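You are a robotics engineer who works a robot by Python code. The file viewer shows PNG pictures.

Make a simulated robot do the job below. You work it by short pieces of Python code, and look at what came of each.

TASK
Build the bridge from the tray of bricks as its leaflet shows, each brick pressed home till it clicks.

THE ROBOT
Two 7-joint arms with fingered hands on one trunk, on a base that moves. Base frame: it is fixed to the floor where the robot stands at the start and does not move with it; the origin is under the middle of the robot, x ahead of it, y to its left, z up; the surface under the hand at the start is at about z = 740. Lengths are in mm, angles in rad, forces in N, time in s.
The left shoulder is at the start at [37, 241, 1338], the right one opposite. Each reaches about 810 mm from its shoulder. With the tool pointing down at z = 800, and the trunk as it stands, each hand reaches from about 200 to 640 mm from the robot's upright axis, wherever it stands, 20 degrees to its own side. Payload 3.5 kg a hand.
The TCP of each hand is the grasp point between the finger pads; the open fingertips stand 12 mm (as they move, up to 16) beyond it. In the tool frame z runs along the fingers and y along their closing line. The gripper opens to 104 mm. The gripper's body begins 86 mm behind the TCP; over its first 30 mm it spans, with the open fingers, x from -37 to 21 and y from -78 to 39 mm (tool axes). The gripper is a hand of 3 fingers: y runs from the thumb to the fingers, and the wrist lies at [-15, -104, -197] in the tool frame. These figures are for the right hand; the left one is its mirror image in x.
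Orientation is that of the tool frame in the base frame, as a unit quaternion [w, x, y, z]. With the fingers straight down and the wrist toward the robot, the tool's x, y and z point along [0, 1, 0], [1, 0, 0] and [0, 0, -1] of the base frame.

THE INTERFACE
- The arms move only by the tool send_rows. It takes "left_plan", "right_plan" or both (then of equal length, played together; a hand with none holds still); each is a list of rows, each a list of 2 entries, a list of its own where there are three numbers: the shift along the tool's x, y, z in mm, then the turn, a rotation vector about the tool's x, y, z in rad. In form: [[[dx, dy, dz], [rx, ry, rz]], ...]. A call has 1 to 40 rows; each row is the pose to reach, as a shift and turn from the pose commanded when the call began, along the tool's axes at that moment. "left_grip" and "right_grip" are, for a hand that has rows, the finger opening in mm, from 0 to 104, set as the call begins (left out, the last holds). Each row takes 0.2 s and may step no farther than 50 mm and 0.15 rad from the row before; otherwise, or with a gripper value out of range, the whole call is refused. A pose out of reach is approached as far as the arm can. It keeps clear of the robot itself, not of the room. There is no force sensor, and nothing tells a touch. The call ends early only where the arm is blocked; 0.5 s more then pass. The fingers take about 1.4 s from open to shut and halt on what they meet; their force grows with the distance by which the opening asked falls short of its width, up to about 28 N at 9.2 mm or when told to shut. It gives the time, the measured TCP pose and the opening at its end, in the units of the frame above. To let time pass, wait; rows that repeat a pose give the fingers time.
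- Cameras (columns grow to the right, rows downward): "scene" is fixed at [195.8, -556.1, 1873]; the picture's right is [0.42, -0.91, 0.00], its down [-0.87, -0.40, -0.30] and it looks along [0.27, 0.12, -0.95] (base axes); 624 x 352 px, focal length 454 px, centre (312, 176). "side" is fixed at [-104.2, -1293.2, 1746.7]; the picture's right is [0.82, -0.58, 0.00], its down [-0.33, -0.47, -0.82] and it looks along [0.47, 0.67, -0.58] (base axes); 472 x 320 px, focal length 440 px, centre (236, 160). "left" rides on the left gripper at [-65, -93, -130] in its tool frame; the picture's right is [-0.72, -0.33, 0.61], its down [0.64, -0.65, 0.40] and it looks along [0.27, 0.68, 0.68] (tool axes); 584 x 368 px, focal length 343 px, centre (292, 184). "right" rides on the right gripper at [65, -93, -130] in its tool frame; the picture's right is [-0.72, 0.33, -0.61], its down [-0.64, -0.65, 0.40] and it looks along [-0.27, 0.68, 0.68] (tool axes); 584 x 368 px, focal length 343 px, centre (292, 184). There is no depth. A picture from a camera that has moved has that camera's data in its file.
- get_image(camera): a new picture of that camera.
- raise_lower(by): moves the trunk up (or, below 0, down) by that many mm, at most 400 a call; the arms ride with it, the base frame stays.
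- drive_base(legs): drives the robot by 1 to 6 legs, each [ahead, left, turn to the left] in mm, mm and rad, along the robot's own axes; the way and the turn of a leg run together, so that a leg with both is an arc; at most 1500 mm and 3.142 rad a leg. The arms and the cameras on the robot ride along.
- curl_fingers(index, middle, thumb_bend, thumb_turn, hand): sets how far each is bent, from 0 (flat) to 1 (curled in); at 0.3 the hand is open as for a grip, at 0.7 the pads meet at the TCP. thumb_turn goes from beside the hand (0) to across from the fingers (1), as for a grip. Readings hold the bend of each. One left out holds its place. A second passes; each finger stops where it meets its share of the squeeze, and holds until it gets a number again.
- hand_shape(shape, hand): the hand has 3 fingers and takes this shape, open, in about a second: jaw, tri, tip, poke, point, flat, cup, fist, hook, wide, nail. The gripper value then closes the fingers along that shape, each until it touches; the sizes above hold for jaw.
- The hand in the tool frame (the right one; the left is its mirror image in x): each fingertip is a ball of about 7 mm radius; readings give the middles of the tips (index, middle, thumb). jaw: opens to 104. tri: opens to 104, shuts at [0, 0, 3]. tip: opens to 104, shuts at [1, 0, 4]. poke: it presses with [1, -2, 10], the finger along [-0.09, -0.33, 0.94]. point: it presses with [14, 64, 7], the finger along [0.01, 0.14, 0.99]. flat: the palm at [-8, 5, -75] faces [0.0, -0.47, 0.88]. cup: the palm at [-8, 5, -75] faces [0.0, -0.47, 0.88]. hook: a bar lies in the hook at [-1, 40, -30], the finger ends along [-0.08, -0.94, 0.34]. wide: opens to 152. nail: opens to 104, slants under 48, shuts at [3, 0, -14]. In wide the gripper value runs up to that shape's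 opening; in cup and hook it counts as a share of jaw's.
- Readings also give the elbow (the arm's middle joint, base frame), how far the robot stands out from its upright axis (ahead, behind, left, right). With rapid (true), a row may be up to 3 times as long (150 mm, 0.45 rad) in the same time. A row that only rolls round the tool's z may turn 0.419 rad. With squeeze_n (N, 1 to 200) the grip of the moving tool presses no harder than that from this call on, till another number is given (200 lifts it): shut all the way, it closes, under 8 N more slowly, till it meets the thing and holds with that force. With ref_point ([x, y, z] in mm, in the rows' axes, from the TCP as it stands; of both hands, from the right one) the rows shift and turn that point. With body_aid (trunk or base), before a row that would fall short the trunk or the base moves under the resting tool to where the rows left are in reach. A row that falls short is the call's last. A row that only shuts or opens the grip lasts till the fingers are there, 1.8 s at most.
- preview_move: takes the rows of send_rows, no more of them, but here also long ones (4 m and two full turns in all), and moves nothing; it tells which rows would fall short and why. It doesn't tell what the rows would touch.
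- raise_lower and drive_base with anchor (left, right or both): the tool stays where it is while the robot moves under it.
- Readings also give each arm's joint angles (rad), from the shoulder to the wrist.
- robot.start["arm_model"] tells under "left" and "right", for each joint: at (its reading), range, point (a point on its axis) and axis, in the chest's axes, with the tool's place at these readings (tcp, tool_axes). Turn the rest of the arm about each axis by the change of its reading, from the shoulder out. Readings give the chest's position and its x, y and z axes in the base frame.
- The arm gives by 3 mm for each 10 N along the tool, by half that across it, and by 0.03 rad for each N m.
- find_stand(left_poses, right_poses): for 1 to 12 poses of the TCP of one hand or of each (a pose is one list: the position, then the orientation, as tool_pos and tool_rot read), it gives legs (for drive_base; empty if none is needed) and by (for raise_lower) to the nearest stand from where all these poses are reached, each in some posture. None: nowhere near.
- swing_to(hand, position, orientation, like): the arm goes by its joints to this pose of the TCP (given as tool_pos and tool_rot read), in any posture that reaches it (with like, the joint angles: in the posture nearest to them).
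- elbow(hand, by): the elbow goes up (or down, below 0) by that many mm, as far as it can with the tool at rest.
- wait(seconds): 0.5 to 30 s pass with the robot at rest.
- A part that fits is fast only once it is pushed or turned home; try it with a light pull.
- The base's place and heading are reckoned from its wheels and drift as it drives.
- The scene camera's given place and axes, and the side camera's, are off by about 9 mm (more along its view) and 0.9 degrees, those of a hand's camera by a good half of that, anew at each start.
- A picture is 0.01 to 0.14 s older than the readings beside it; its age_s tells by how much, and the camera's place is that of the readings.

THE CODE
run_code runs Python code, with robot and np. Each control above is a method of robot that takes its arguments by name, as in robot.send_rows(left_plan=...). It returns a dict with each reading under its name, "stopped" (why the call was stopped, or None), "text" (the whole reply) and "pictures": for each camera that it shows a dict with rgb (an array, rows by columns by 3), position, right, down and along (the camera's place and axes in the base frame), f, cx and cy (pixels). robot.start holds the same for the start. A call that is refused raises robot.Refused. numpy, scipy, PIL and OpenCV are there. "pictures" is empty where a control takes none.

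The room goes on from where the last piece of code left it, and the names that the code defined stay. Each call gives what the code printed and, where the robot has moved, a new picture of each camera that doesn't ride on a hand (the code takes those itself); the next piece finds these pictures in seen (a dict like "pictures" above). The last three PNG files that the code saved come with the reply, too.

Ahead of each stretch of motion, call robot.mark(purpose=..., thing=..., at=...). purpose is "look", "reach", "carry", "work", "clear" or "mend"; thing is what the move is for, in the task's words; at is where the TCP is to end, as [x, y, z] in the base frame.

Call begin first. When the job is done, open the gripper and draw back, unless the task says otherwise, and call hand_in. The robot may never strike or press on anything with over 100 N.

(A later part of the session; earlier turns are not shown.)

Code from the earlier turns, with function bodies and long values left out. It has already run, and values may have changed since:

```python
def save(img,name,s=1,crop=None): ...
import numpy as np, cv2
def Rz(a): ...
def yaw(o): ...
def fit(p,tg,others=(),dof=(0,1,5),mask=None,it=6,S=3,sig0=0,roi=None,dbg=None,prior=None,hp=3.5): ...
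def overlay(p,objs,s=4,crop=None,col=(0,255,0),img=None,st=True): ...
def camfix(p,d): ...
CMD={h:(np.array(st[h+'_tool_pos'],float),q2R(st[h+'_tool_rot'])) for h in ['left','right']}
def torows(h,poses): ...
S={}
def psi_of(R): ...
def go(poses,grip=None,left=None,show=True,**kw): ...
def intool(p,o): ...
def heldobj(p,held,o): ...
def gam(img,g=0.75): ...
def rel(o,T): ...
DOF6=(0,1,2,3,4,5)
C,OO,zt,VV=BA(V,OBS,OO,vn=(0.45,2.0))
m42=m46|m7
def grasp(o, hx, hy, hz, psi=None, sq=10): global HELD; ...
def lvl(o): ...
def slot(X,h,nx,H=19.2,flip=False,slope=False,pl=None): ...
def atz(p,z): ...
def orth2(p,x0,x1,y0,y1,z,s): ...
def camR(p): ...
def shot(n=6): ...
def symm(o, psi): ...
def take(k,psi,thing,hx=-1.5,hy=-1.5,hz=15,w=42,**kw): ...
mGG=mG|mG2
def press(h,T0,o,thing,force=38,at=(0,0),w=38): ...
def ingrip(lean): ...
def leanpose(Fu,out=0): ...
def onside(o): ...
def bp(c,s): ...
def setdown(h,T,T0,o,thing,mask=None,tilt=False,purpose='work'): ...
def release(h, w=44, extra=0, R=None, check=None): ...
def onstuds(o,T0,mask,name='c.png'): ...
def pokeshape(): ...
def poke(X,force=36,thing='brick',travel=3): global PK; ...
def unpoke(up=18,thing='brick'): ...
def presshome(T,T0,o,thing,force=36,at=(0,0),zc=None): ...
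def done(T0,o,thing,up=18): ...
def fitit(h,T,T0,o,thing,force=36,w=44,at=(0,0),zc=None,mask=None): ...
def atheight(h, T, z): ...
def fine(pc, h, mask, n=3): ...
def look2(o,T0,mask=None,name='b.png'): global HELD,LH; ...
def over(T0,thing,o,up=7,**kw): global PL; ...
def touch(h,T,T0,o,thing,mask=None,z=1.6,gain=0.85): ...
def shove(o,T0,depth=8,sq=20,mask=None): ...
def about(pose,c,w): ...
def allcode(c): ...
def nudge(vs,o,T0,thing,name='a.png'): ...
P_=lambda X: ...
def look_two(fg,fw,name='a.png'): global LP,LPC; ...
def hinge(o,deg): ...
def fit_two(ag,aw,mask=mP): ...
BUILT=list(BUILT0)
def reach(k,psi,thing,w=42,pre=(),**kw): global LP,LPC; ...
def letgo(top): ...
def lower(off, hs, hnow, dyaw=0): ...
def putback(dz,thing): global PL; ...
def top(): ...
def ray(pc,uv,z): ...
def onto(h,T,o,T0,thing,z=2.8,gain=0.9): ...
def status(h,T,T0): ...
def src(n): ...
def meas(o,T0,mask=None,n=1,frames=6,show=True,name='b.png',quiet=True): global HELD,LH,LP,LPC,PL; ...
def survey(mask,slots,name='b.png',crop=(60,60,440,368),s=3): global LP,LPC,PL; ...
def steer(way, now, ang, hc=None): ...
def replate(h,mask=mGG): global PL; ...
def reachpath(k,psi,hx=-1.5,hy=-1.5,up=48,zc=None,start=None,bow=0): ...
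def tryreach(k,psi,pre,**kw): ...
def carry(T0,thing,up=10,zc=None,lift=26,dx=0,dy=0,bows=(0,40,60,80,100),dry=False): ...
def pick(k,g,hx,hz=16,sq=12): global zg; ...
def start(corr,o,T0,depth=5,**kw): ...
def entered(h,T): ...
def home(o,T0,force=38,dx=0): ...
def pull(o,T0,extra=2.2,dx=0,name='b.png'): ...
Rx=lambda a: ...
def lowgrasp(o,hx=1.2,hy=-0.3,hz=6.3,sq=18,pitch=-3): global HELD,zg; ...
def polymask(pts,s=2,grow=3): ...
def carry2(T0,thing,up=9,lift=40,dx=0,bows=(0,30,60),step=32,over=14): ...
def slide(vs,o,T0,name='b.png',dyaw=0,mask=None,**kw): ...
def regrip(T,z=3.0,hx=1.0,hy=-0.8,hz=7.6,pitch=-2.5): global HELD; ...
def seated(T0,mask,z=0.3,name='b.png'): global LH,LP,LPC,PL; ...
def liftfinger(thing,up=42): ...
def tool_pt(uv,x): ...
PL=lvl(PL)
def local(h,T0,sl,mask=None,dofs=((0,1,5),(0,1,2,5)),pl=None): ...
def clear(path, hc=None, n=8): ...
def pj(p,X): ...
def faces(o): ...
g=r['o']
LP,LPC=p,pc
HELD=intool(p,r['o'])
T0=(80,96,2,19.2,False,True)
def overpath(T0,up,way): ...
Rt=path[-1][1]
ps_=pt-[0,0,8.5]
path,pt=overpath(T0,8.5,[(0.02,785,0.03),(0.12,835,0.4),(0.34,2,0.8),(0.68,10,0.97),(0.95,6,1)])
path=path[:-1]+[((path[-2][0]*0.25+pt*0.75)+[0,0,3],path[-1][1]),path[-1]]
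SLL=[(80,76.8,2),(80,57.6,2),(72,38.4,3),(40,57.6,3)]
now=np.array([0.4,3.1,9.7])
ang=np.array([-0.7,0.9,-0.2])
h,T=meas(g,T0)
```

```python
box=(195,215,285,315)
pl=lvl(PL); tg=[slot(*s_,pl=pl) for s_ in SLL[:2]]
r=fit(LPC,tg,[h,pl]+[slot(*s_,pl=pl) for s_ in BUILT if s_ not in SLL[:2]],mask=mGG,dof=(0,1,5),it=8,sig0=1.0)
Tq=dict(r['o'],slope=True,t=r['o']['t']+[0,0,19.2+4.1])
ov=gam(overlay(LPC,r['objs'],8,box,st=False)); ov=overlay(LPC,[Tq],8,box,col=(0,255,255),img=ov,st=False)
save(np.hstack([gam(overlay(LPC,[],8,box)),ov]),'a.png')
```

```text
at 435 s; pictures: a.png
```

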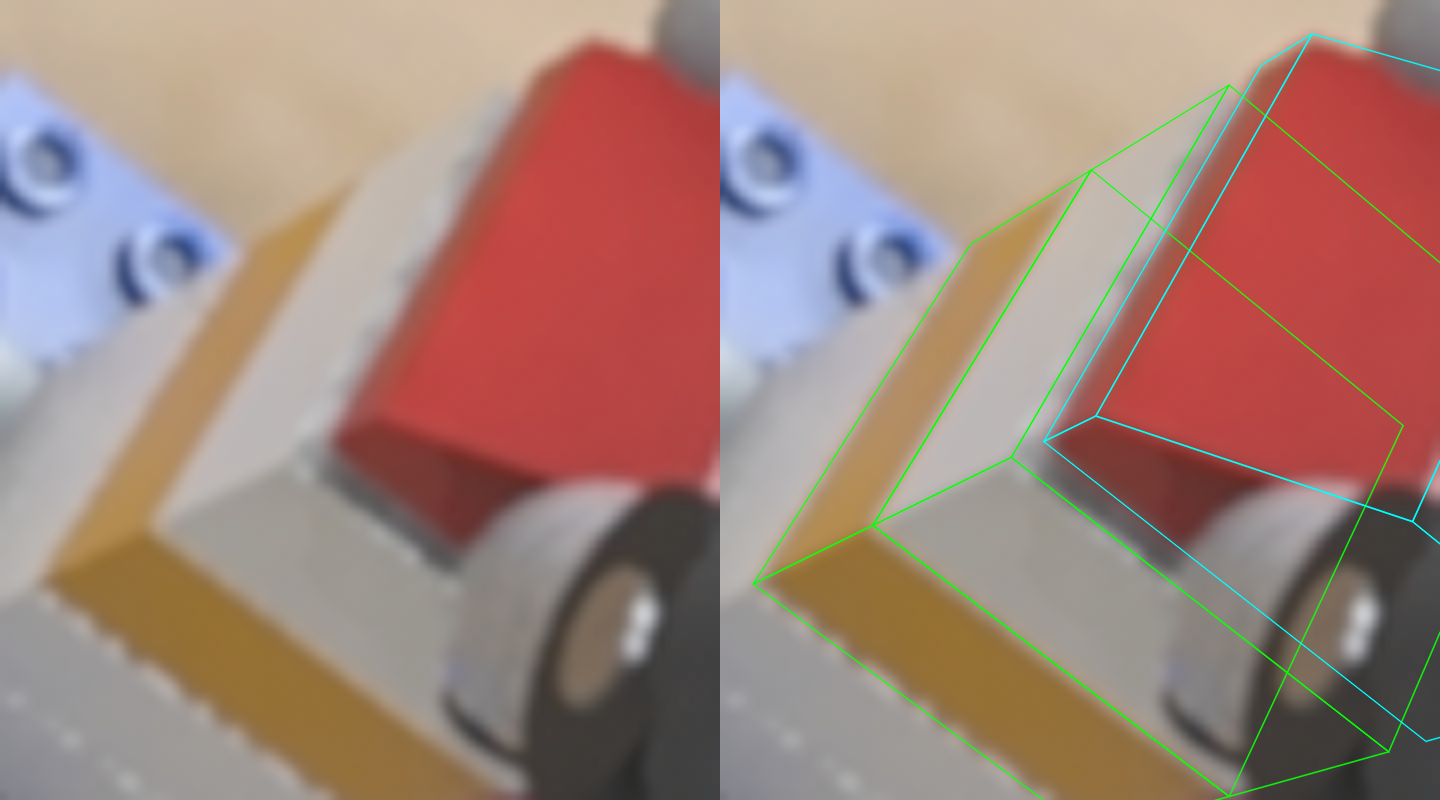

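```python
h,T=start((0.25,-0.15),g,T0); status(h,T,T0)
local(h,T0,SLL[:2],dofs=((0,1,5),))
```

```text
t 436.0 stop None p [ 367.5 -338.7  866.6] err [-1.3  2.3  4.6] rot err(mrad) [-6.4 -3.5 -3. ] psi -11.93 w 27.4 tips [[6.5, 19.3, 4.2], [-10.8, 18.7, 4.5], [0.5, -22.6, 3.3]]
q 0.8 0.59 rel (array([-0.34,  1.  ,  2.95]), array([-0.4 ,  3.06,  0.76])) at0 [-1.78 -1.24] | level plate q 0.57 (array([-0.31, -0.11,  2.76]), array([0.49, 3.15, 0.51])) at0 [-1.66 -2.13]
hand z 866.41 in hand [-1.26 -2.16 13.51] err tool [-0.  -1.5 -4.4] plate [ 344.7 -418.7  747.7] 75.8 [-0.0018  0.0154]
hand step [-1.21  0.47 -0.85] plate step [-2.07  0.76  0.77] at0 was [-2.36 -1.75] at 4.1 [0.22 1.88]
kin 2.12 at0 [-1.78 -1.24 -0.  ] at4.1 [0.22 1.88 4.1 ] plate tilt [-0.0018  0.0154]
free (0, 1, 5) q 0.73 (array([-0.14,  0.73,  2.95]), array([-0.38,  3.05,  0.14])) at4.1 [0.43 1.59] at0 [-1.6 -1.5]
level (0, 1, 5) q 0.74 (array([-0.16, -0.25,  2.81]), array([0.5 , 3.15, 0.39])) at4.1 [0.47 0.69] at0 [-1.53 -2.32]
at 436 s; pictures: scene, side, a.png
```

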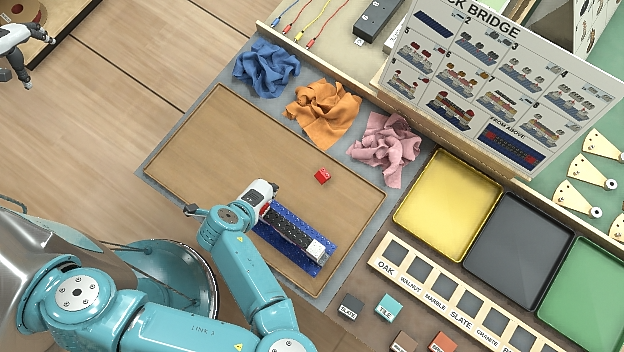

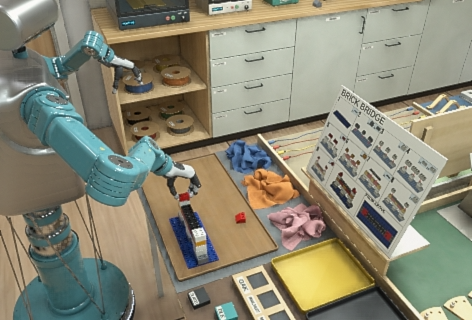

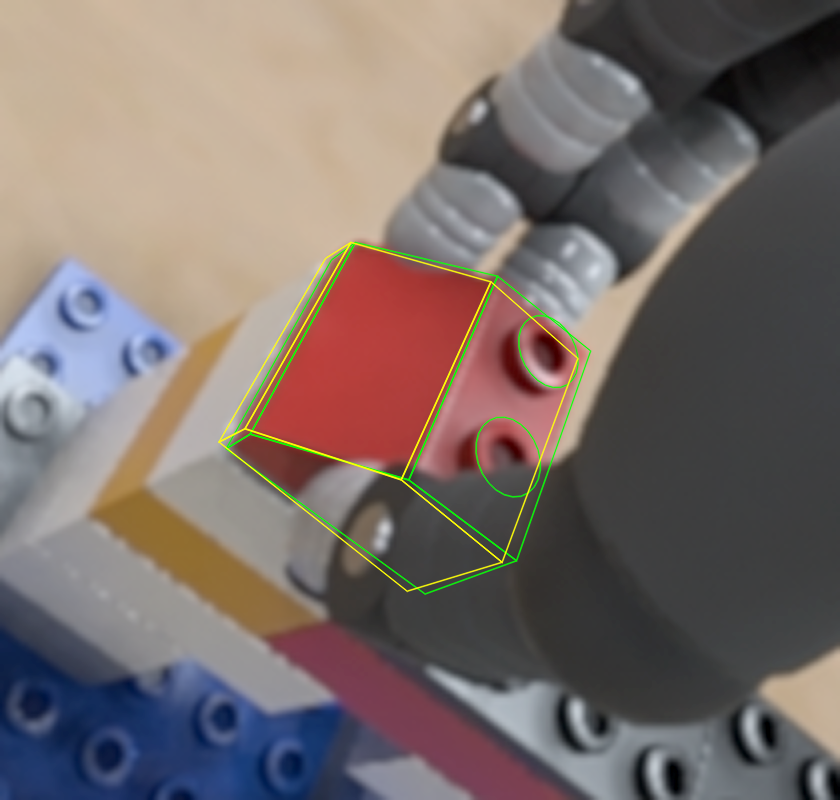

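```python
h,T=home(g,T0,dx=-0.6); status(h,T,T0)
local(h,T0,SLL[:2],dofs=((0,1,5),))
```

```text
t 437.3 stop None p [ 367.2 -340.   862. ] err [-1.1  1.5 11. ] rot err(mrad) [ -6.  -13.5  -1.8] psi -11.86 w 24.7 tips [[6.5, 19.3, 4.2], [-10.8, 18.7, 4.5], [0.5, -20.8, 1.8]]
q 0.84 0.63 rel (array([-0.94, -1.01, -2.06]), array([-1.15,  0.75,  0.95])) at0 [0.08 0.59] | level plate q 0.6 (array([-1.05, -1.8 , -2.55]), array([-0.49,  0.77,  0.86])) at0 [0.21 0.14]
hand z 861.94 in hand [-1.43 -0.42 14.28] err tool [  0.9  -0.2 -10.9] plate [ 346.  -418.   747.4] 75.79 [-0.0005  0.0116]
hand step [ 0.31 -0.79 -4.47] plate step [ 0.99 -1.12 -0.34] at0 was [-1.78 -1.24] at 4.1 [2.11 3.78]
kin -2.35 at0 [0.08 0.59 0.  ] at4.1 [2.11 3.78 4.1 ] plate tilt [-0.0005  0.0116]
free (0, 1, 5) q 0.88 (array([-0.79, -1.15, -2.06]), array([-1.15,  0.75,  0.33])) at4.1 [2.32 3.62] at0 [0.25 0.44]
level (0, 1, 5) q 0.89 (array([-0.85, -1.81, -2.11]), array([-0.49,  0.77,  0.79])) at4.1 [2.22 2.9 ] at0 [ 0.19 -0.21]
at 437 s; pictures: scene, side, b.png
```

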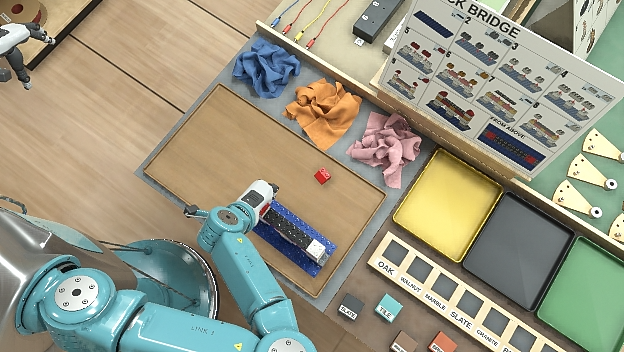

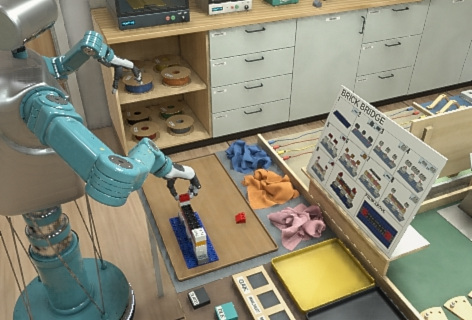

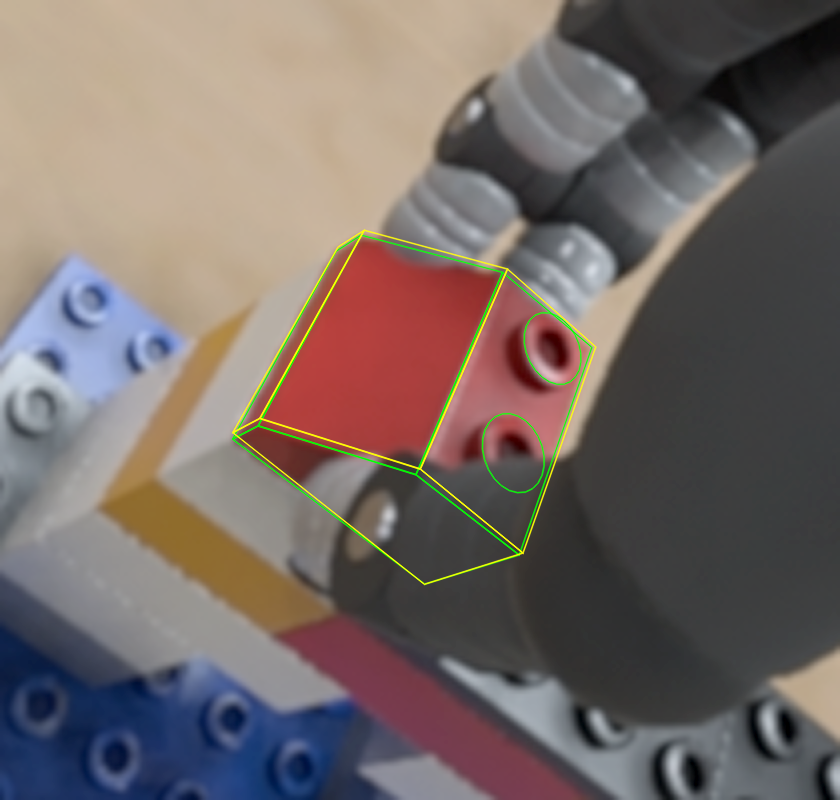

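```python
h,T,lf=pull(g,T0,extra=2.8)
local(h,T0,SLL[:2],dofs=((0,1,5),))
```

```text
t 438.5 stop None p [ 368.  -340.3  866.7] err [-0.9  1.3  0.2] rot err(mrad) [-4.8 -2.3 -0.2] psi -11.76 w 25.4 tips [[5.5, 19.6, 4.4], [-10.8, 18.7, 4.5], [-0.2, -22.7, 3.4]]
q 0.85 0.58 rel (array([-1.13, -0.62, -1.82]), array([-1.53,  0.94,  1.07])) at0 [-0.22  0.76] | level plate q 0.55 (array([-2.01, -1.39, -1.3 ]), array([-0.65,  0.21,  1.08])) at0 [-1.38 -0.44]
hand z 866.25 in hand [-1.46 -0.99 15.92] err tool [ 1.1 -2.8  0.3] plate [ 343.7 -415.6  748.8] 75.63 [0.0127 0.0155]
replate q 0.59 [ 343.7 -415.6  748.7] 75.67 [0.0136 0.015 ] (array([-1.06, -0.63, -1.78]), array([-1.5 ,  0.99,  1.02])) at0 [-0.17  0.7  -0.  ]
plate lifted here 2.1
free (0, 1, 5) q 0.81 (array([-0.95, -0.92, -1.78]), array([-1.5 ,  0.99,  0.32])) at4.1 [2.06 3.47] at0 [-0.03  0.41]
level (0, 1, 5) q 0.81 (array([-0.95, -1.05, -0.74]), array([-0.65,  0.21,  0.3 ])) at4.1 [1.42 2.43] at0 [-0.59 -0.51]
at 439 s; pictures: scene, side, b.png
```

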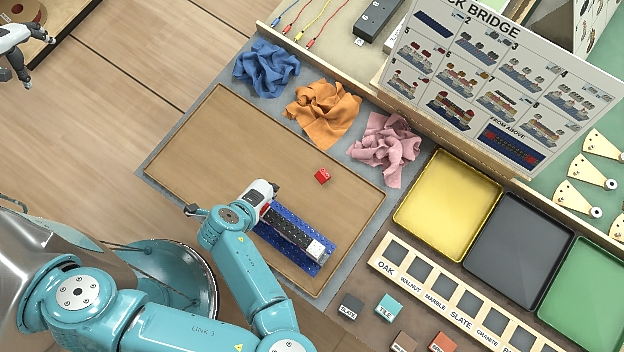

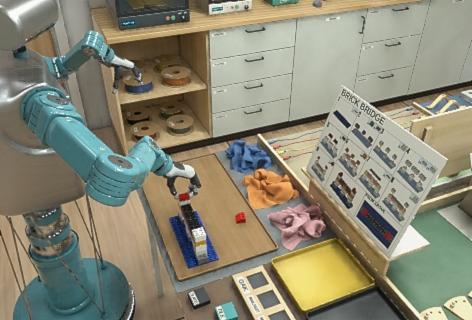

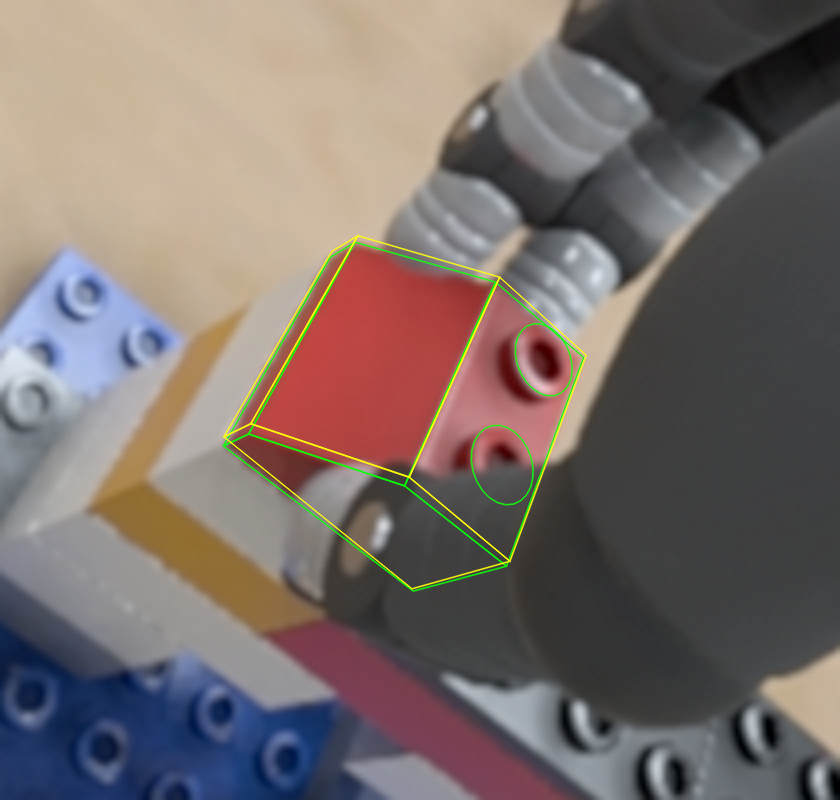

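```python
BUILT.append(T0); print(top())
sv=CMD['right']; CMD['right']=(sv[0]-[0,0,2.3],sv[1])
pre=letgo(top()); print([q.round(0).tolist() for q,R in pre])
CMD['right']=pre[-1]
path,tgt,Rg=reachpath('sR',-120,hx=-1.5,hy=-1,zc=890)
CMD['right']=sv
print([(q.round(0).tolist(),round(psi_of(R))) for q,R in path])
print(robot.preview_move(right_plan=torows('right',pre+path+[(atz(tgt,zt+13),Rg)]))['text'])
print(S['right_joint angles'],S['right_elbow'])
```

```text
873.4908600875863
[[369.0, -342.0, 865.0], [369.0, -342.0, 866.0], [369.0, -342.0, 876.0], [369.0, -342.0, 890.0]]
[([381.0, -350.0, 894.0], -19), ([391.0, -356.0, 894.0], -25), ([400.0, -361.0, 894.0], -32), ([408.0, -366.0, 894.0], -39), ([415.0, -370.0, 893.0], -46), ([423.0, -375.0, 893.0], -52), ([430.0, -379.0, 892.0], -59), ([438.0, -384.0, 891.0], -66), ([447.0, -389.0, 890.0], -73), ([456.0, -395.0, 885.0], -79), ([464.0, -400.0, 875.0], -86), ([473.0, -405.0, 862.0], -93), ([483.0, -411.0, 847.0], -100), ([494.0, -418.0, 830.0], -106), ([506.0, -425.0, 813.0], -113), ([521.0, -435.0, 796.0], -120)]
every row is in reach
right fingertips at the last pose, as now bent (base frame): [[516.0, -452.0, 757.0], [502.0, -444.0, 757.0], [532.0, -413.0, 758.0]]
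[1.204, 1.532, -1.644, 2.452, 0.415, -1.077, 1.497] [103.3, -542.1, 1171.3]
at 439 s; pictures: scene, side
```

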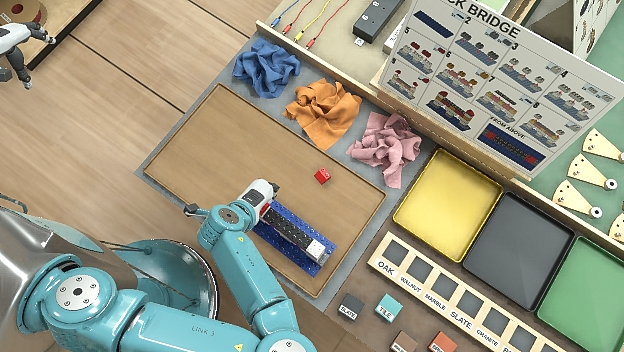

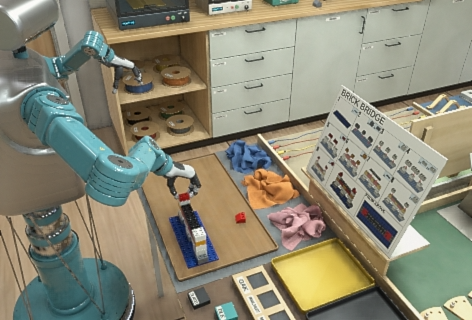

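```python
putback(2.3,'red slope brick')
g=reach('sR',-120,'red slope brick',w=42,hx=-1.5,hy=-1,pre=letgo(top()),zc=890)
save(gam(overlay(LPC,[g],4,(150,190,380,368))),'a.png'); save(gam(overlay(LPC,[],2)),'b.png')
print(S['right_joint angles'],S['right_elbow'])
```

```text
t 439.2 stop None p [ 367.9 -339.5  865.8] err [-1.   2.1  1.6] rot err(mrad) [-3.3 -1.   1.1] psi -11.69 w 25.5 tips [[5.5, 19.6, 4.4], [-10.8, 18.7, 4.5], [-0.2, -22.7, 3.4]]
 t 444.6 stop None p [ 520.  -432.2  796.8] err [-1.3  2.4  1.1] rot err(mrad) [-3.3  3.   6. ] psi -119.66 w 40.1 tips [[6.3, 28.1, 4.5], [-11.4, 28.1, 4.3], [-0.8, -28.6, 2.7]]
sR hough 0.54 (np.float64(0.0), np.float64(-1.3), 1.5, 2) q 0.76 [ 519.4 -434.9  746.1] 151.0
sR hough 0.53 (np.float64(0.0), np.float64(-1.3), 1.5, 2) q 0.76 [ 519.4 -434.9  746.1] 151.1
[1.271, 0.648, -1.463, 0.991, 0.956, -1.763, 2.473] [306.1, -398.8, 1089.0]
at 445 s; pictures: scene, side, a.png, b.png
```

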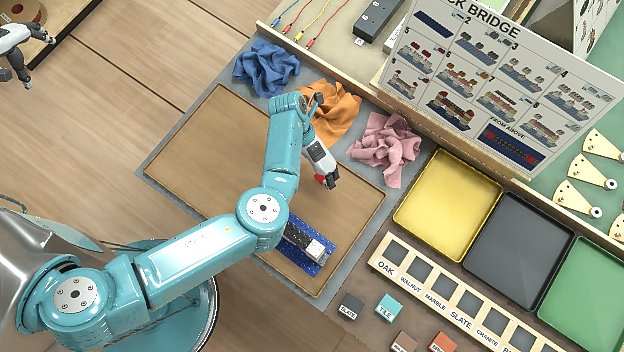

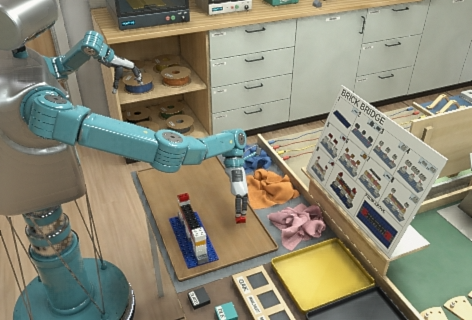

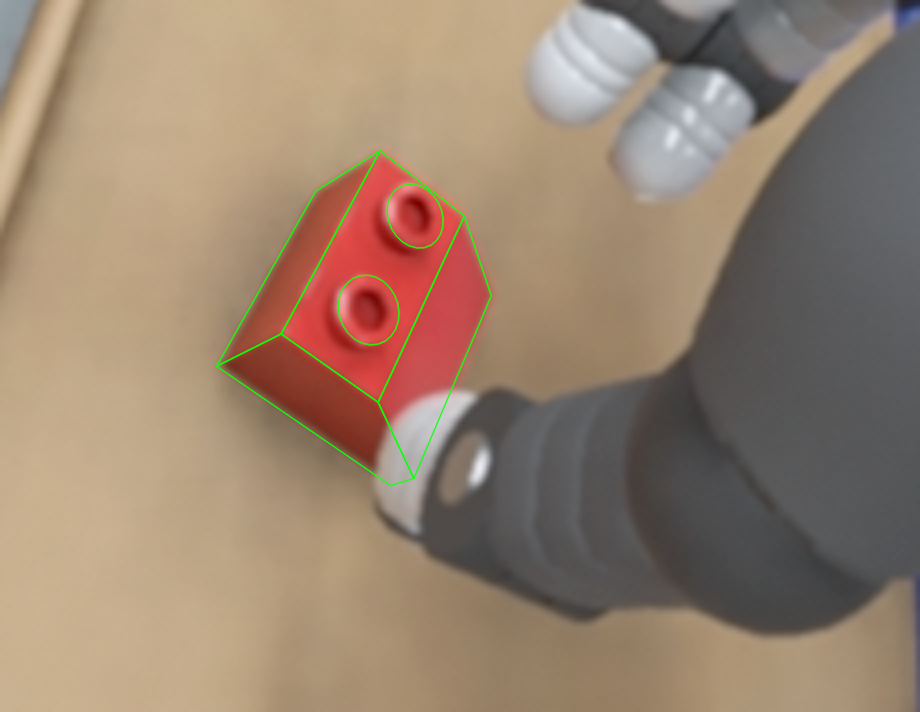

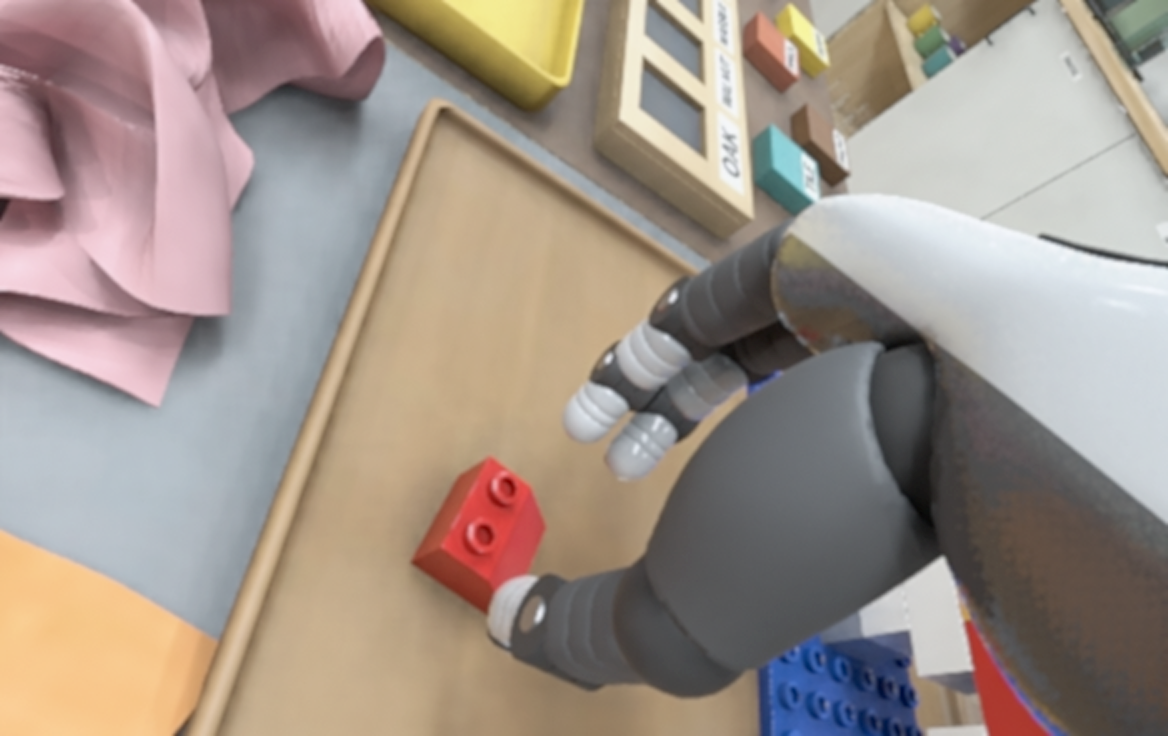

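```python
p=shot(6); pc=camfix(p,C['right'])
r=fit(pc,dict(g,t=np.r_[g['t'][:2],zt]),[],mask=m42,dof=(0,1,5),it=9,S=5); g=r['o']; print(r['q'],g['t'],yaw(g),S['p'],CMD['right'][0])
pick('sR',g,-1.5,hz=13.8)
```

```text
0.7449554511431233 [ 520.28954143 -434.43234101  747.69086009] 151.1028383671517 [ 519.05318634 -433.2826034   796.39705608] [ 521.29903811 -434.6160254   795.69086009]
 t 445.7 stop None p [ 522.7 -436.1  762.5] err [-0.7  1.3  1.7] rot err(mrad) [-3.9  1.   5. ] psi -118.96 w 40.1 tips [[6.3, 28.1, 4.5], [-11.4, 28.1, 4.3], [-0.8, -28.6, 2.7]]
 t 446.8 stop None p [ 522.8 -436.3  762.8] err [-0.6  1.1  2. ] rot err(mrad) [-3.9  1.   5. ] psi -118.96 w 27.7 tips [[5.3, 19.6, 3.8], [-9.9, 20.7, 3.5], [-0.3, -21.0, 2.6]]
held hough 0 None q 0.79 [-2.63 -0.59 14.28] [   2.6   -0.8 -179.6] sd 5.1
hand over tray 14.419471545665488
at 447 s; pictures: scene, side, a.png
```

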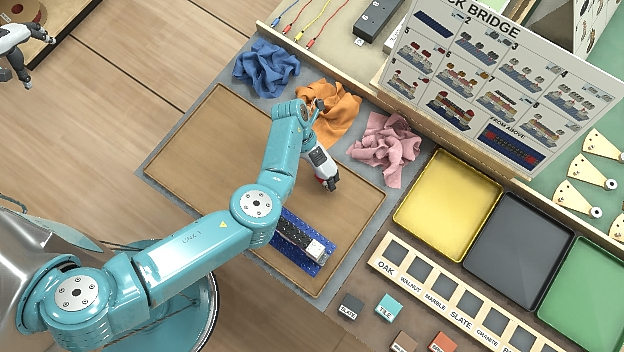

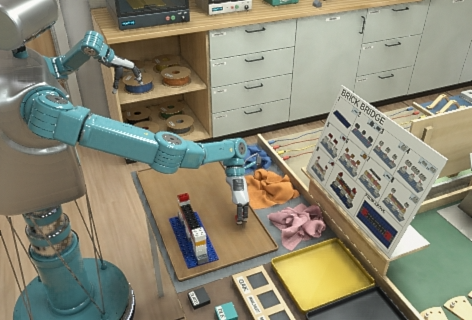

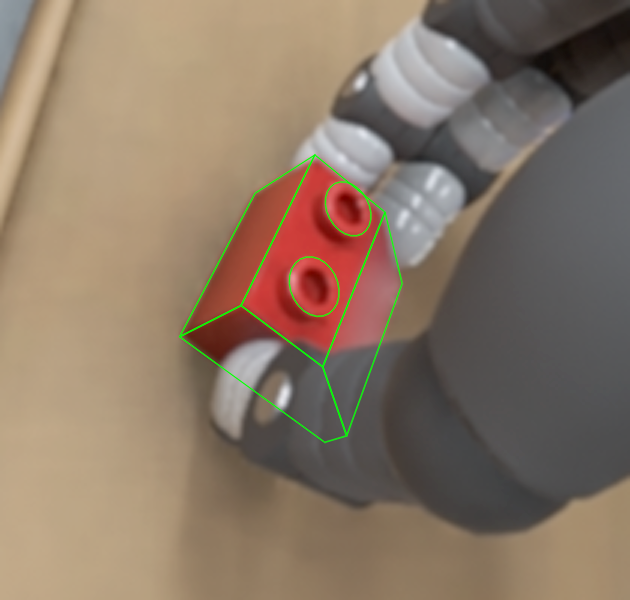

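```python
p=shot(10); pc=camfix(p,C['right']); LP,LPC=p,pc
h0=heldobj(p,HELD,g); h0['R']=Rz(yaw(h0))
r=fit(pc,h0,[],mask=mGG,dof=(0,1,2,5),it=8,S=5); r6=fit(pc,r['o'],[],mask=mGG,dof=DOF6,it=8,S=5)
HELD=intool(p,r['o']); print(r['q'],HELD[0],yaw(r['o']),psi_of(S['R']),'6dof',r6['q'],intool(p,r6['o'])[0],rel(r6['o'],r['o']),'hand',S['p'][2]-zt)
T0=(-80,96,2,19.2,True,True); zg=14.3
path,pt=overpath(T0,9,[(0.01,788,0.02),(0.22,845,0.3),(0.55,10,0.66),(0.85,11,0.95),(0.97,5,1)])
print([(q.round(0).tolist(),round(psi_of(R))) for q,R in path]); print(clear(path))
print(robot.preview_move(right_plan=torows('right',path+[(pt-[0,0,20],path[-1][1]),(pt+[0,0,20],path[-1][1])]))['text'])
```

```text
0.7465845211292398 [-2.93998131  0.17346555 16.31025877] 150.0754360163929 -119.01538672861618 6dof 0.7954686428381896 [-2.8717877  -0.0887632  14.92799682] (array([-0.06, -0.27,  1.38]), array([ 1.  , -1.6 ,  0.57])) hand 14.419471545665488
[([520.0, -438.0, 792.0], -116), ([514.0, -440.0, 810.0], -109), ([505.0, -442.0, 823.0], -103), ([494.0, -445.0, 833.0], -96), ([483.0, -448.0, 842.0], -90), ([473.0, -451.0, 851.0], -83), ([462.0, -454.0, 861.0], -76), ([451.0, -457.0, 869.0], -70), ([439.0, -460.0, 877.0], -63), ([428.0, -463.0, 882.0], -57), ([416.0, -466.0, 885.0], -50), ([405.0, -469.0, 885.0], -44), ([394.0, -472.0, 885.0], -37), ([383.0, -475.0, 886.0], -31), ([369.0, -479.0, 886.0], -24), ([351.0, -484.0, 885.0], -18), ([325.0, -491.0, 875.0], -13)]
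[np.float64(123.9), np.float64(118.1), np.float64(109.6), np.float64(99.9), np.float64(90.1), np.float64(80.9), np.float64(71.5), np.float64(62.7), np.float64(54.9), np.float64(45.9), np.float64(35.4), np.float64(25.9), np.float64(18.9), np.float64(15.2), np.float64(15.1), np.float64(14.9), np.float64(4.2)]
every row is in reach
right fingertips at the last pose, as now bent (base frame): [[345.0, -488.0, 891.0], [342.0, -505.0, 891.0], [304.0, -485.0, 892.0]]
at 447 s; pictures: scene, side
```

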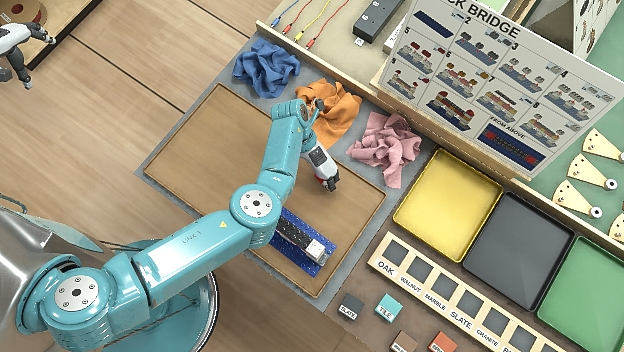

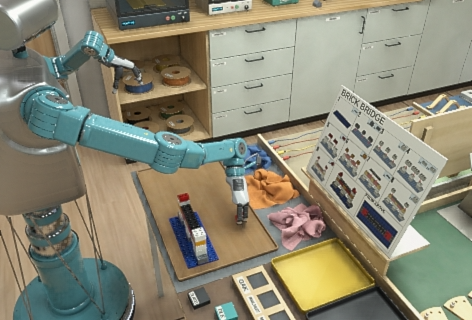

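```python
HELD=(np.array([-2.7,-0.4,15.0]),HELD[1])
path,pt=overpath(T0,9,[(0.01,788,0.02),(0.22,845,0.3),(0.55,10,0.66),(0.85,11,0.95),(0.97,5,1)])
path=path[:-1]+[((path[-2][0]*0.25+pt*0.75)+[0,0,3],path[-1][1]),path[-1]]
robot.mark(purpose='carry',thing='red slope brick',at=(pt-[0,0,9]).tolist())
go(path)
h,T=meas(g,T0); status(h,T,T0)
SLR=[(-80,76.8,2),(-80,57.6,2),(-72,38.4,3),(-40,57.6,3),(-32,76.8,4,6.4)]
local(h,T0,SLR)
```

```text
t 450.9 stop None p [ 323.6 -489.9  873.7] err [-1.6  1.   0.2] rot err(mrad) [1.6 1.2 6. ] psi -13.07 w 27.2 tips [[5.3, 19.6, 3.8], [-11.1, 20.4, 3.8], [-0.3, -21.0, 2.6]]
q 0.82 0.64 rel (array([-0.49, -4.99,  8.19]), array([ 0.25, -1.06,  0.87])) at0 [3.94 1.15] | level plate q 0.64 (array([-0.45, -4.62,  7.95]), array([-0.03, -0.96,  0.98])) at0 [3.8  1.28]
hand z 873.8 in hand [-2.97  0.34 15.58] err tool [ 0.4 -1.6 -0.3] plate [ 346.4 -416.6  747.7] 76.48 [0.0017 0.0049]
kin 9.41 at0 [3.94 1.15 0.  ] at4.1 [ 1.72 -1.92  4.1 ] plate tilt [0.0017 0.0049]
free (0, 1, 5) q 0.71 (array([-0.56, -4.92,  8.19]), array([ 0.25, -1.06,  0.98])) at4.1 [ 1.64 -1.85] at0 [3.85 1.22]
free (0, 1, 2, 5) q 0.73 (array([-0.71, -5.61,  9.55]), array([ 0.25, -1.06,  1.03])) at4.1 [ 2.22 -1.52] at0 [4.43 1.55]
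level (0, 1, 5) q 0.72 (array([-0.52, -4.81,  8.08]), array([-0.03, -0.96,  0.92])) at4.1 [ 1.62 -1.86] at0 [3.81 1.18]
level (0, 1, 2, 5) q 0.74 (array([-0.79, -5.74, 10.22]), array([-0.03, -0.96,  1.15])) at4.1 [ 2.47 -1.2 ] at0 [4.65 1.85]
at 451 s; pictures: scene, side, b.png
```

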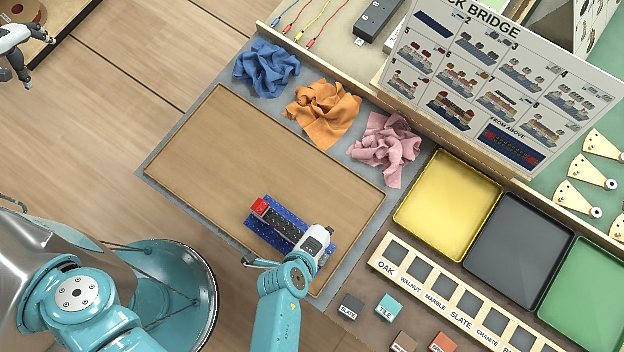

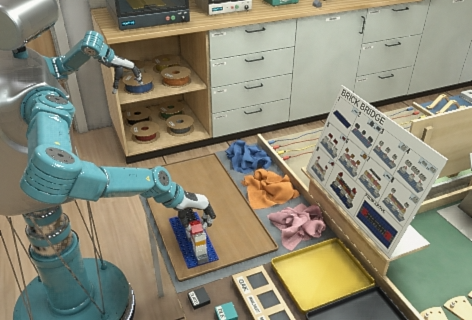

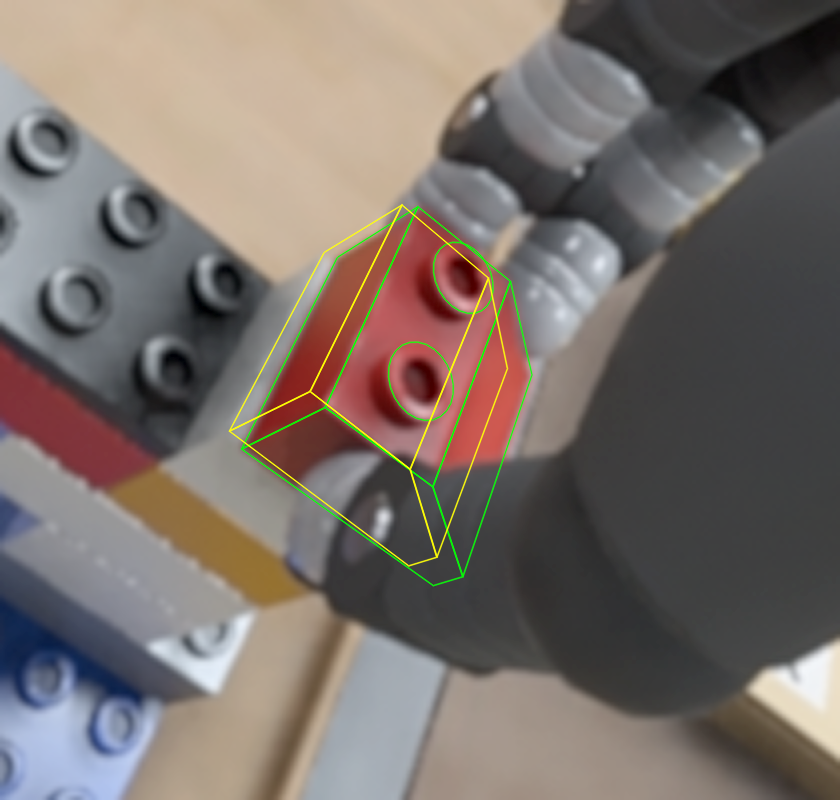

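```python
now=np.array([1.1,5.8,9.4]); ang=np.array([0,0.3,0.9])
robot.mark(purpose='work',thing='red slope brick',at=(S['p']-Rz(yaw(PL))@now).tolist())
go(steer([(0.4,2.2,8.0,0,0),(0,0.3,6.4,0,0),(0,0,5.2,0,0),(0,0,4.4,0,0)],now,ang))
h,T=meas(g,T0); status(h,T,T0)
local(h,T0,SLR)
```

```text
t 452.0 stop None p [ 330.2 -491.7  869.1] err [-0.4  1.7  0.6] rot err(mrad) [-5.4 -1.5  1.7] psi -14.22 w 27.2 tips [[5.3, 19.6, 3.8], [-11.1, 20.4, 3.8], [0.9, -20.9, 3.4]]
q 0.8 0.63 rel (array([0.5 , 1.68, 3.85]), array([ 0.05, -1.11, -0.72])) at0 [2.63 4.52] | level plate q 0.63 (array([0.58, 2.01, 3.56]), array([-0.22, -0.95, -0.58])) at0 [2.52 4.61]
hand z 870.04 in hand [-2.76  0.26 15.7 ] err tool [ 1.5 -1.  -1.5] plate [ 346.4 -415.3  748.3] 76.48 [0.0029 0.0047]
kin 5.65 at0 [ 2.63  4.52 -0.  ] at4.1 [0.36 1.49 4.1 ] plate tilt [0.0029 0.0047]
free (0, 1, 5) q 0.69 (array([0.43, 1.76, 3.85]), array([ 0.06, -1.11, -0.57])) at4.1 [0.29 1.57] at0 [2.55 4.6 ]
free (0, 1, 2, 5) q 0.71 (array([0.21, 0.98, 5.62]), array([ 0.06, -1.11, -0.43])) at4.1 [1.05 2.11] at0 [3.29 5.14]
level (0, 1, 5) q 0.69 (array([0.5 , 1.94, 3.61]), array([-0.22, -0.95, -0.52])) at4.1 [0.24 1.58] at0 [2.47 4.58]
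level (0, 1, 2, 5) q 0.71 (array([0.3 , 1.35, 5.09]), array([-0.21, -0.95, -0.37])) at4.1 [0.83 2.08] at0 [3.06 5.08]
at 452 s; pictures: scene, side, b.png
```

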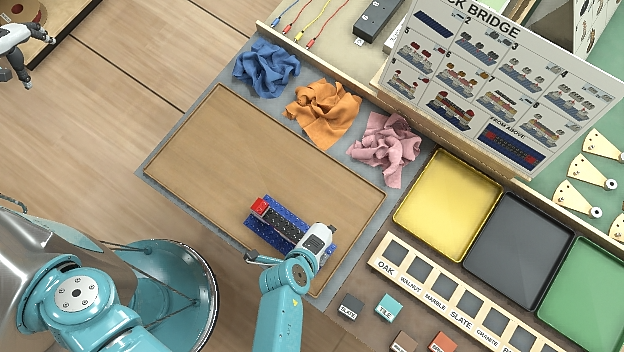

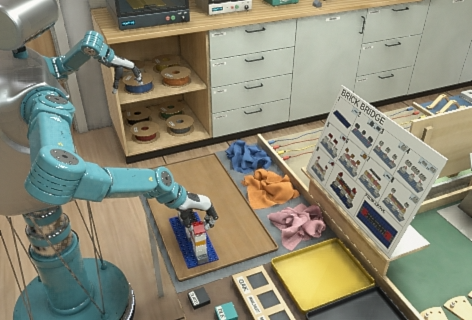

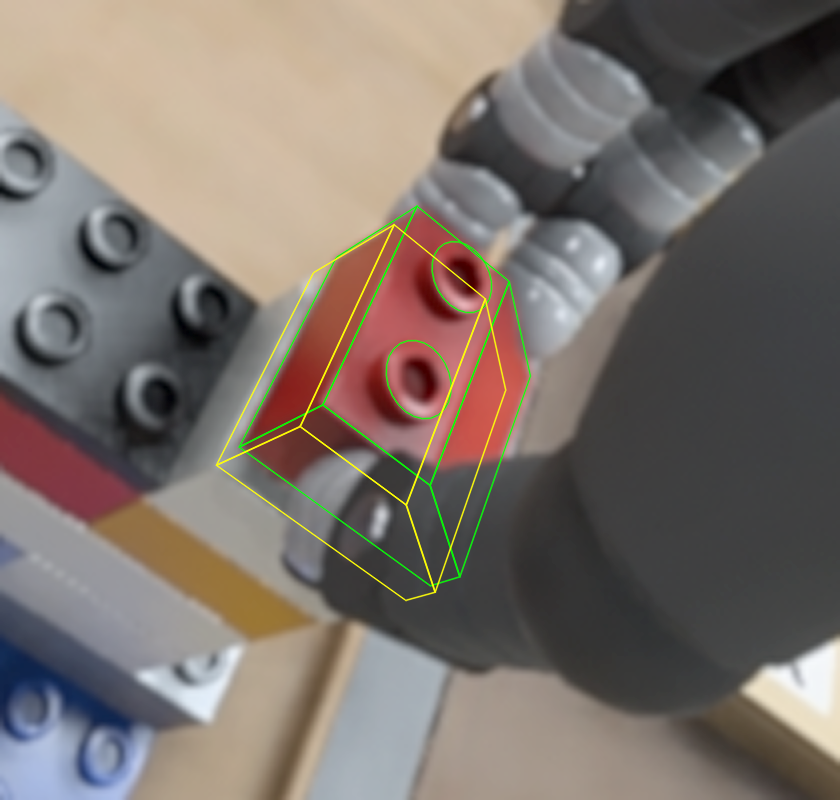

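```python
h,T=slide([(-0.1,0.9,-0.1),(-0.1,0.9,-0.6),(-0.1,0.9,-1.1)],g,T0,dyaw=0.45); status(h,T,T0)
local(h,T0,SLR,dofs=((0,1,5),))
```

```text
t 452.7 stop None p [ 330.9 -491.4  867.5] err [1.2 1.9 0.1] rot err(mrad) [-3.9 -0.4  3.9] psi -13.65 w 27.2 tips [[5.3, 19.6, 3.8], [-11.1, 20.4, 3.8], [0.9, -20.9, 3.4]]
q 0.76 0.63 rel (array([0.38, 2.  , 1.92]), array([ 0.56, -1.32,  0.16])) at0 [1.43 3.43] | level plate q 0.62 (array([0.38, 2.32, 1.65]), array([ 0.27, -1.25,  0.26])) at0 [1.27 3.53]
hand z 868.38 in hand [-3.2   1.1  16.46] err tool [ 1.3 -1.2 -1. ] plate [ 345.6 -416.2  747.7] 76.42 [0.0014 0.0051]
hand step [-0.29  1.16 -1.66] plate step [-1.06  0.59 -0.61] at0 was [2.63 4.52] at 4.1 [-0.81  0.38]
kin 3.99 at0 [ 1.43  3.43 -0.  ] at4.1 [-0.81  0.38  4.1 ] plate tilt [0.0014 0.0051]
free (0, 1, 5) q 0.69 (array([0.28, 2.1 , 1.92]), array([ 0.56, -1.32,  0.3 ])) at4.1 [-0.91  0.48] at0 [1.32 3.53]
level (0, 1, 5) q 0.69 (array([0.32, 2.21, 1.79]), array([ 0.27, -1.24,  0.31])) at4.1 [-0.93  0.52] at0 [1.29 3.53]
at 453 s; pictures: scene, side, b.png
```

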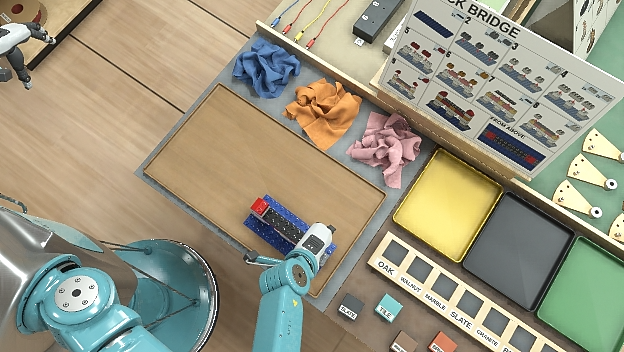

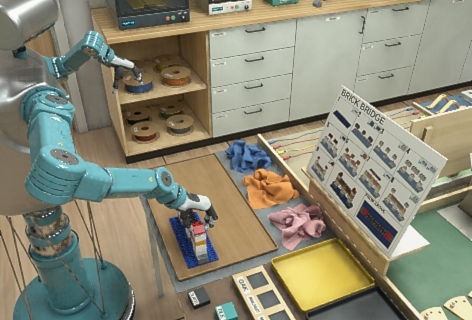

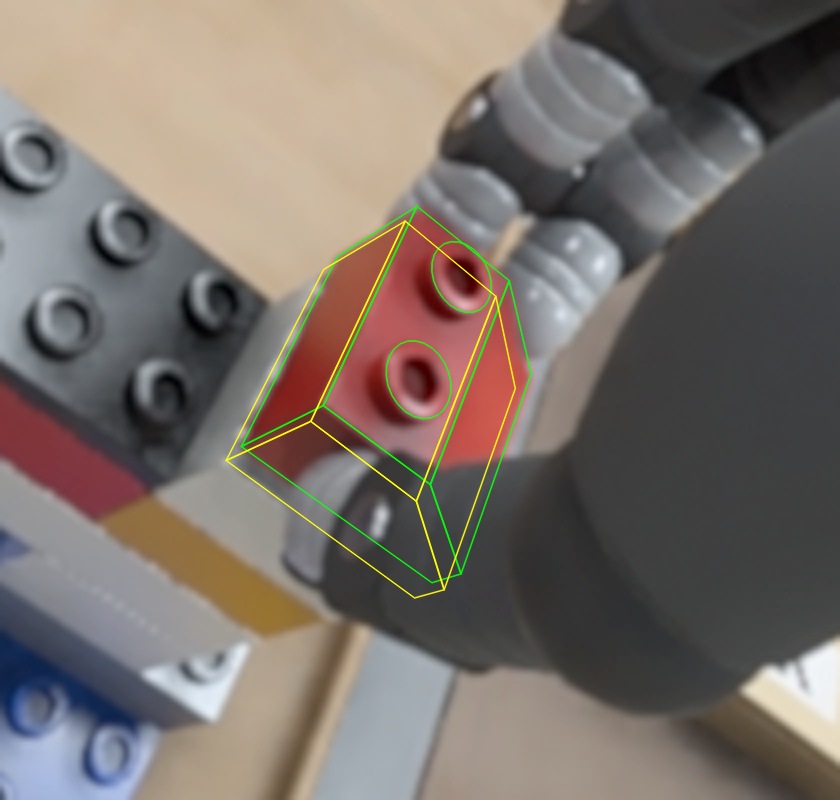

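```python
def zoomcheck(z,box=(200,205,330,330),s=6):
    Tq=slot(*T0); Tq['t']=Tq['t']+[0,0,z]
    ov=gam(overlay(LPC,[slot(*s_) for s_ in SLR[:2]],s,box,st=False)); ov=overlay(LPC,[Tq],s,box,col=(0,255,255),img=ov)
    save(np.hstack([gam(overlay(LPC,[],s,box)),ov]),'a.png')
zoomcheck(4.1)
```

```text
at 453 s; pictures: a.png
```

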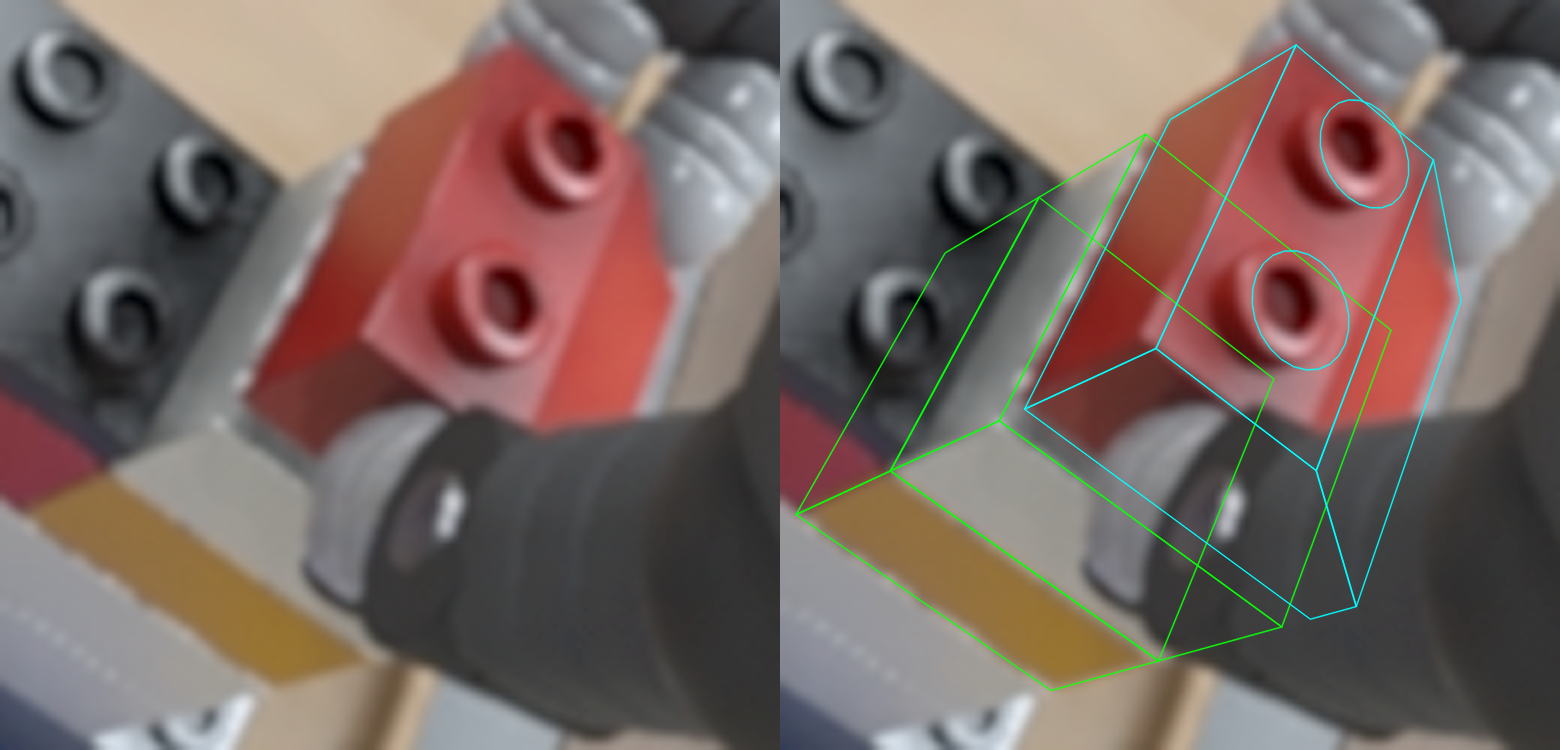

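```python
go(steer([(0.2,-0.1,4.4,0.4,0),(0,0,4.1,0,0),(0,0,3.2,0,0)],np.array([0.7,-0.5,4.0]),np.array([-0.3,1.4,0.2])))
h,T=meas(g,T0); status(h,T,T0)
local(h,T0,SLR,dofs=((0,1,5),)); zoomcheck(3.6)
```

```text
t 453.7 stop None p [ 329.  -492.8  867.5] err [-0.1  1.5  0.8] rot err(mrad) [-6.4 -2.5  3. ] psi -13.9 w 27.2 tips [[5.3, 19.6, 3.8], [-11.1, 20.4, 3.8], [0.9, -20.9, 3.4]]
q 0.8 0.64 rel (array([1.48, 1.71, 1.49]), array([ 0.62, -0.03, -0.31])) at0 [2.25 2.79] | level plate q 0.63 (array([1.57, 2.05, 1.15]), array([ 0.35,  0.15, -0.17])) at0 [2.15 2.87]
hand z 866.94 in hand [-3.01  0.85 16.05] err tool [ 0.6 -0.  -0.2] plate [ 346.1 -416.3  747.2] 76.64 [0.0032 0.0046]
kin 2.55 at0 [2.25 2.79 0.  ] at4.1 [ 0.14 -0.19  4.1 ] plate tilt [0.0032 0.0046]
free (0, 1, 5) q 0.71 (array([1.39, 1.78, 1.49]), array([ 0.62, -0.03, -0.18])) at4.1 [ 0.05 -0.13] at0 [2.15 2.86]
level (0, 1, 5) q 0.71 (array([1.49, 1.97, 1.22]), array([ 0.35,  0.15, -0.11])) at4.1 [ 0.03 -0.11] at0 [2.11 2.85]
at 454 s; pictures: scene, side, b.png, a.png
```

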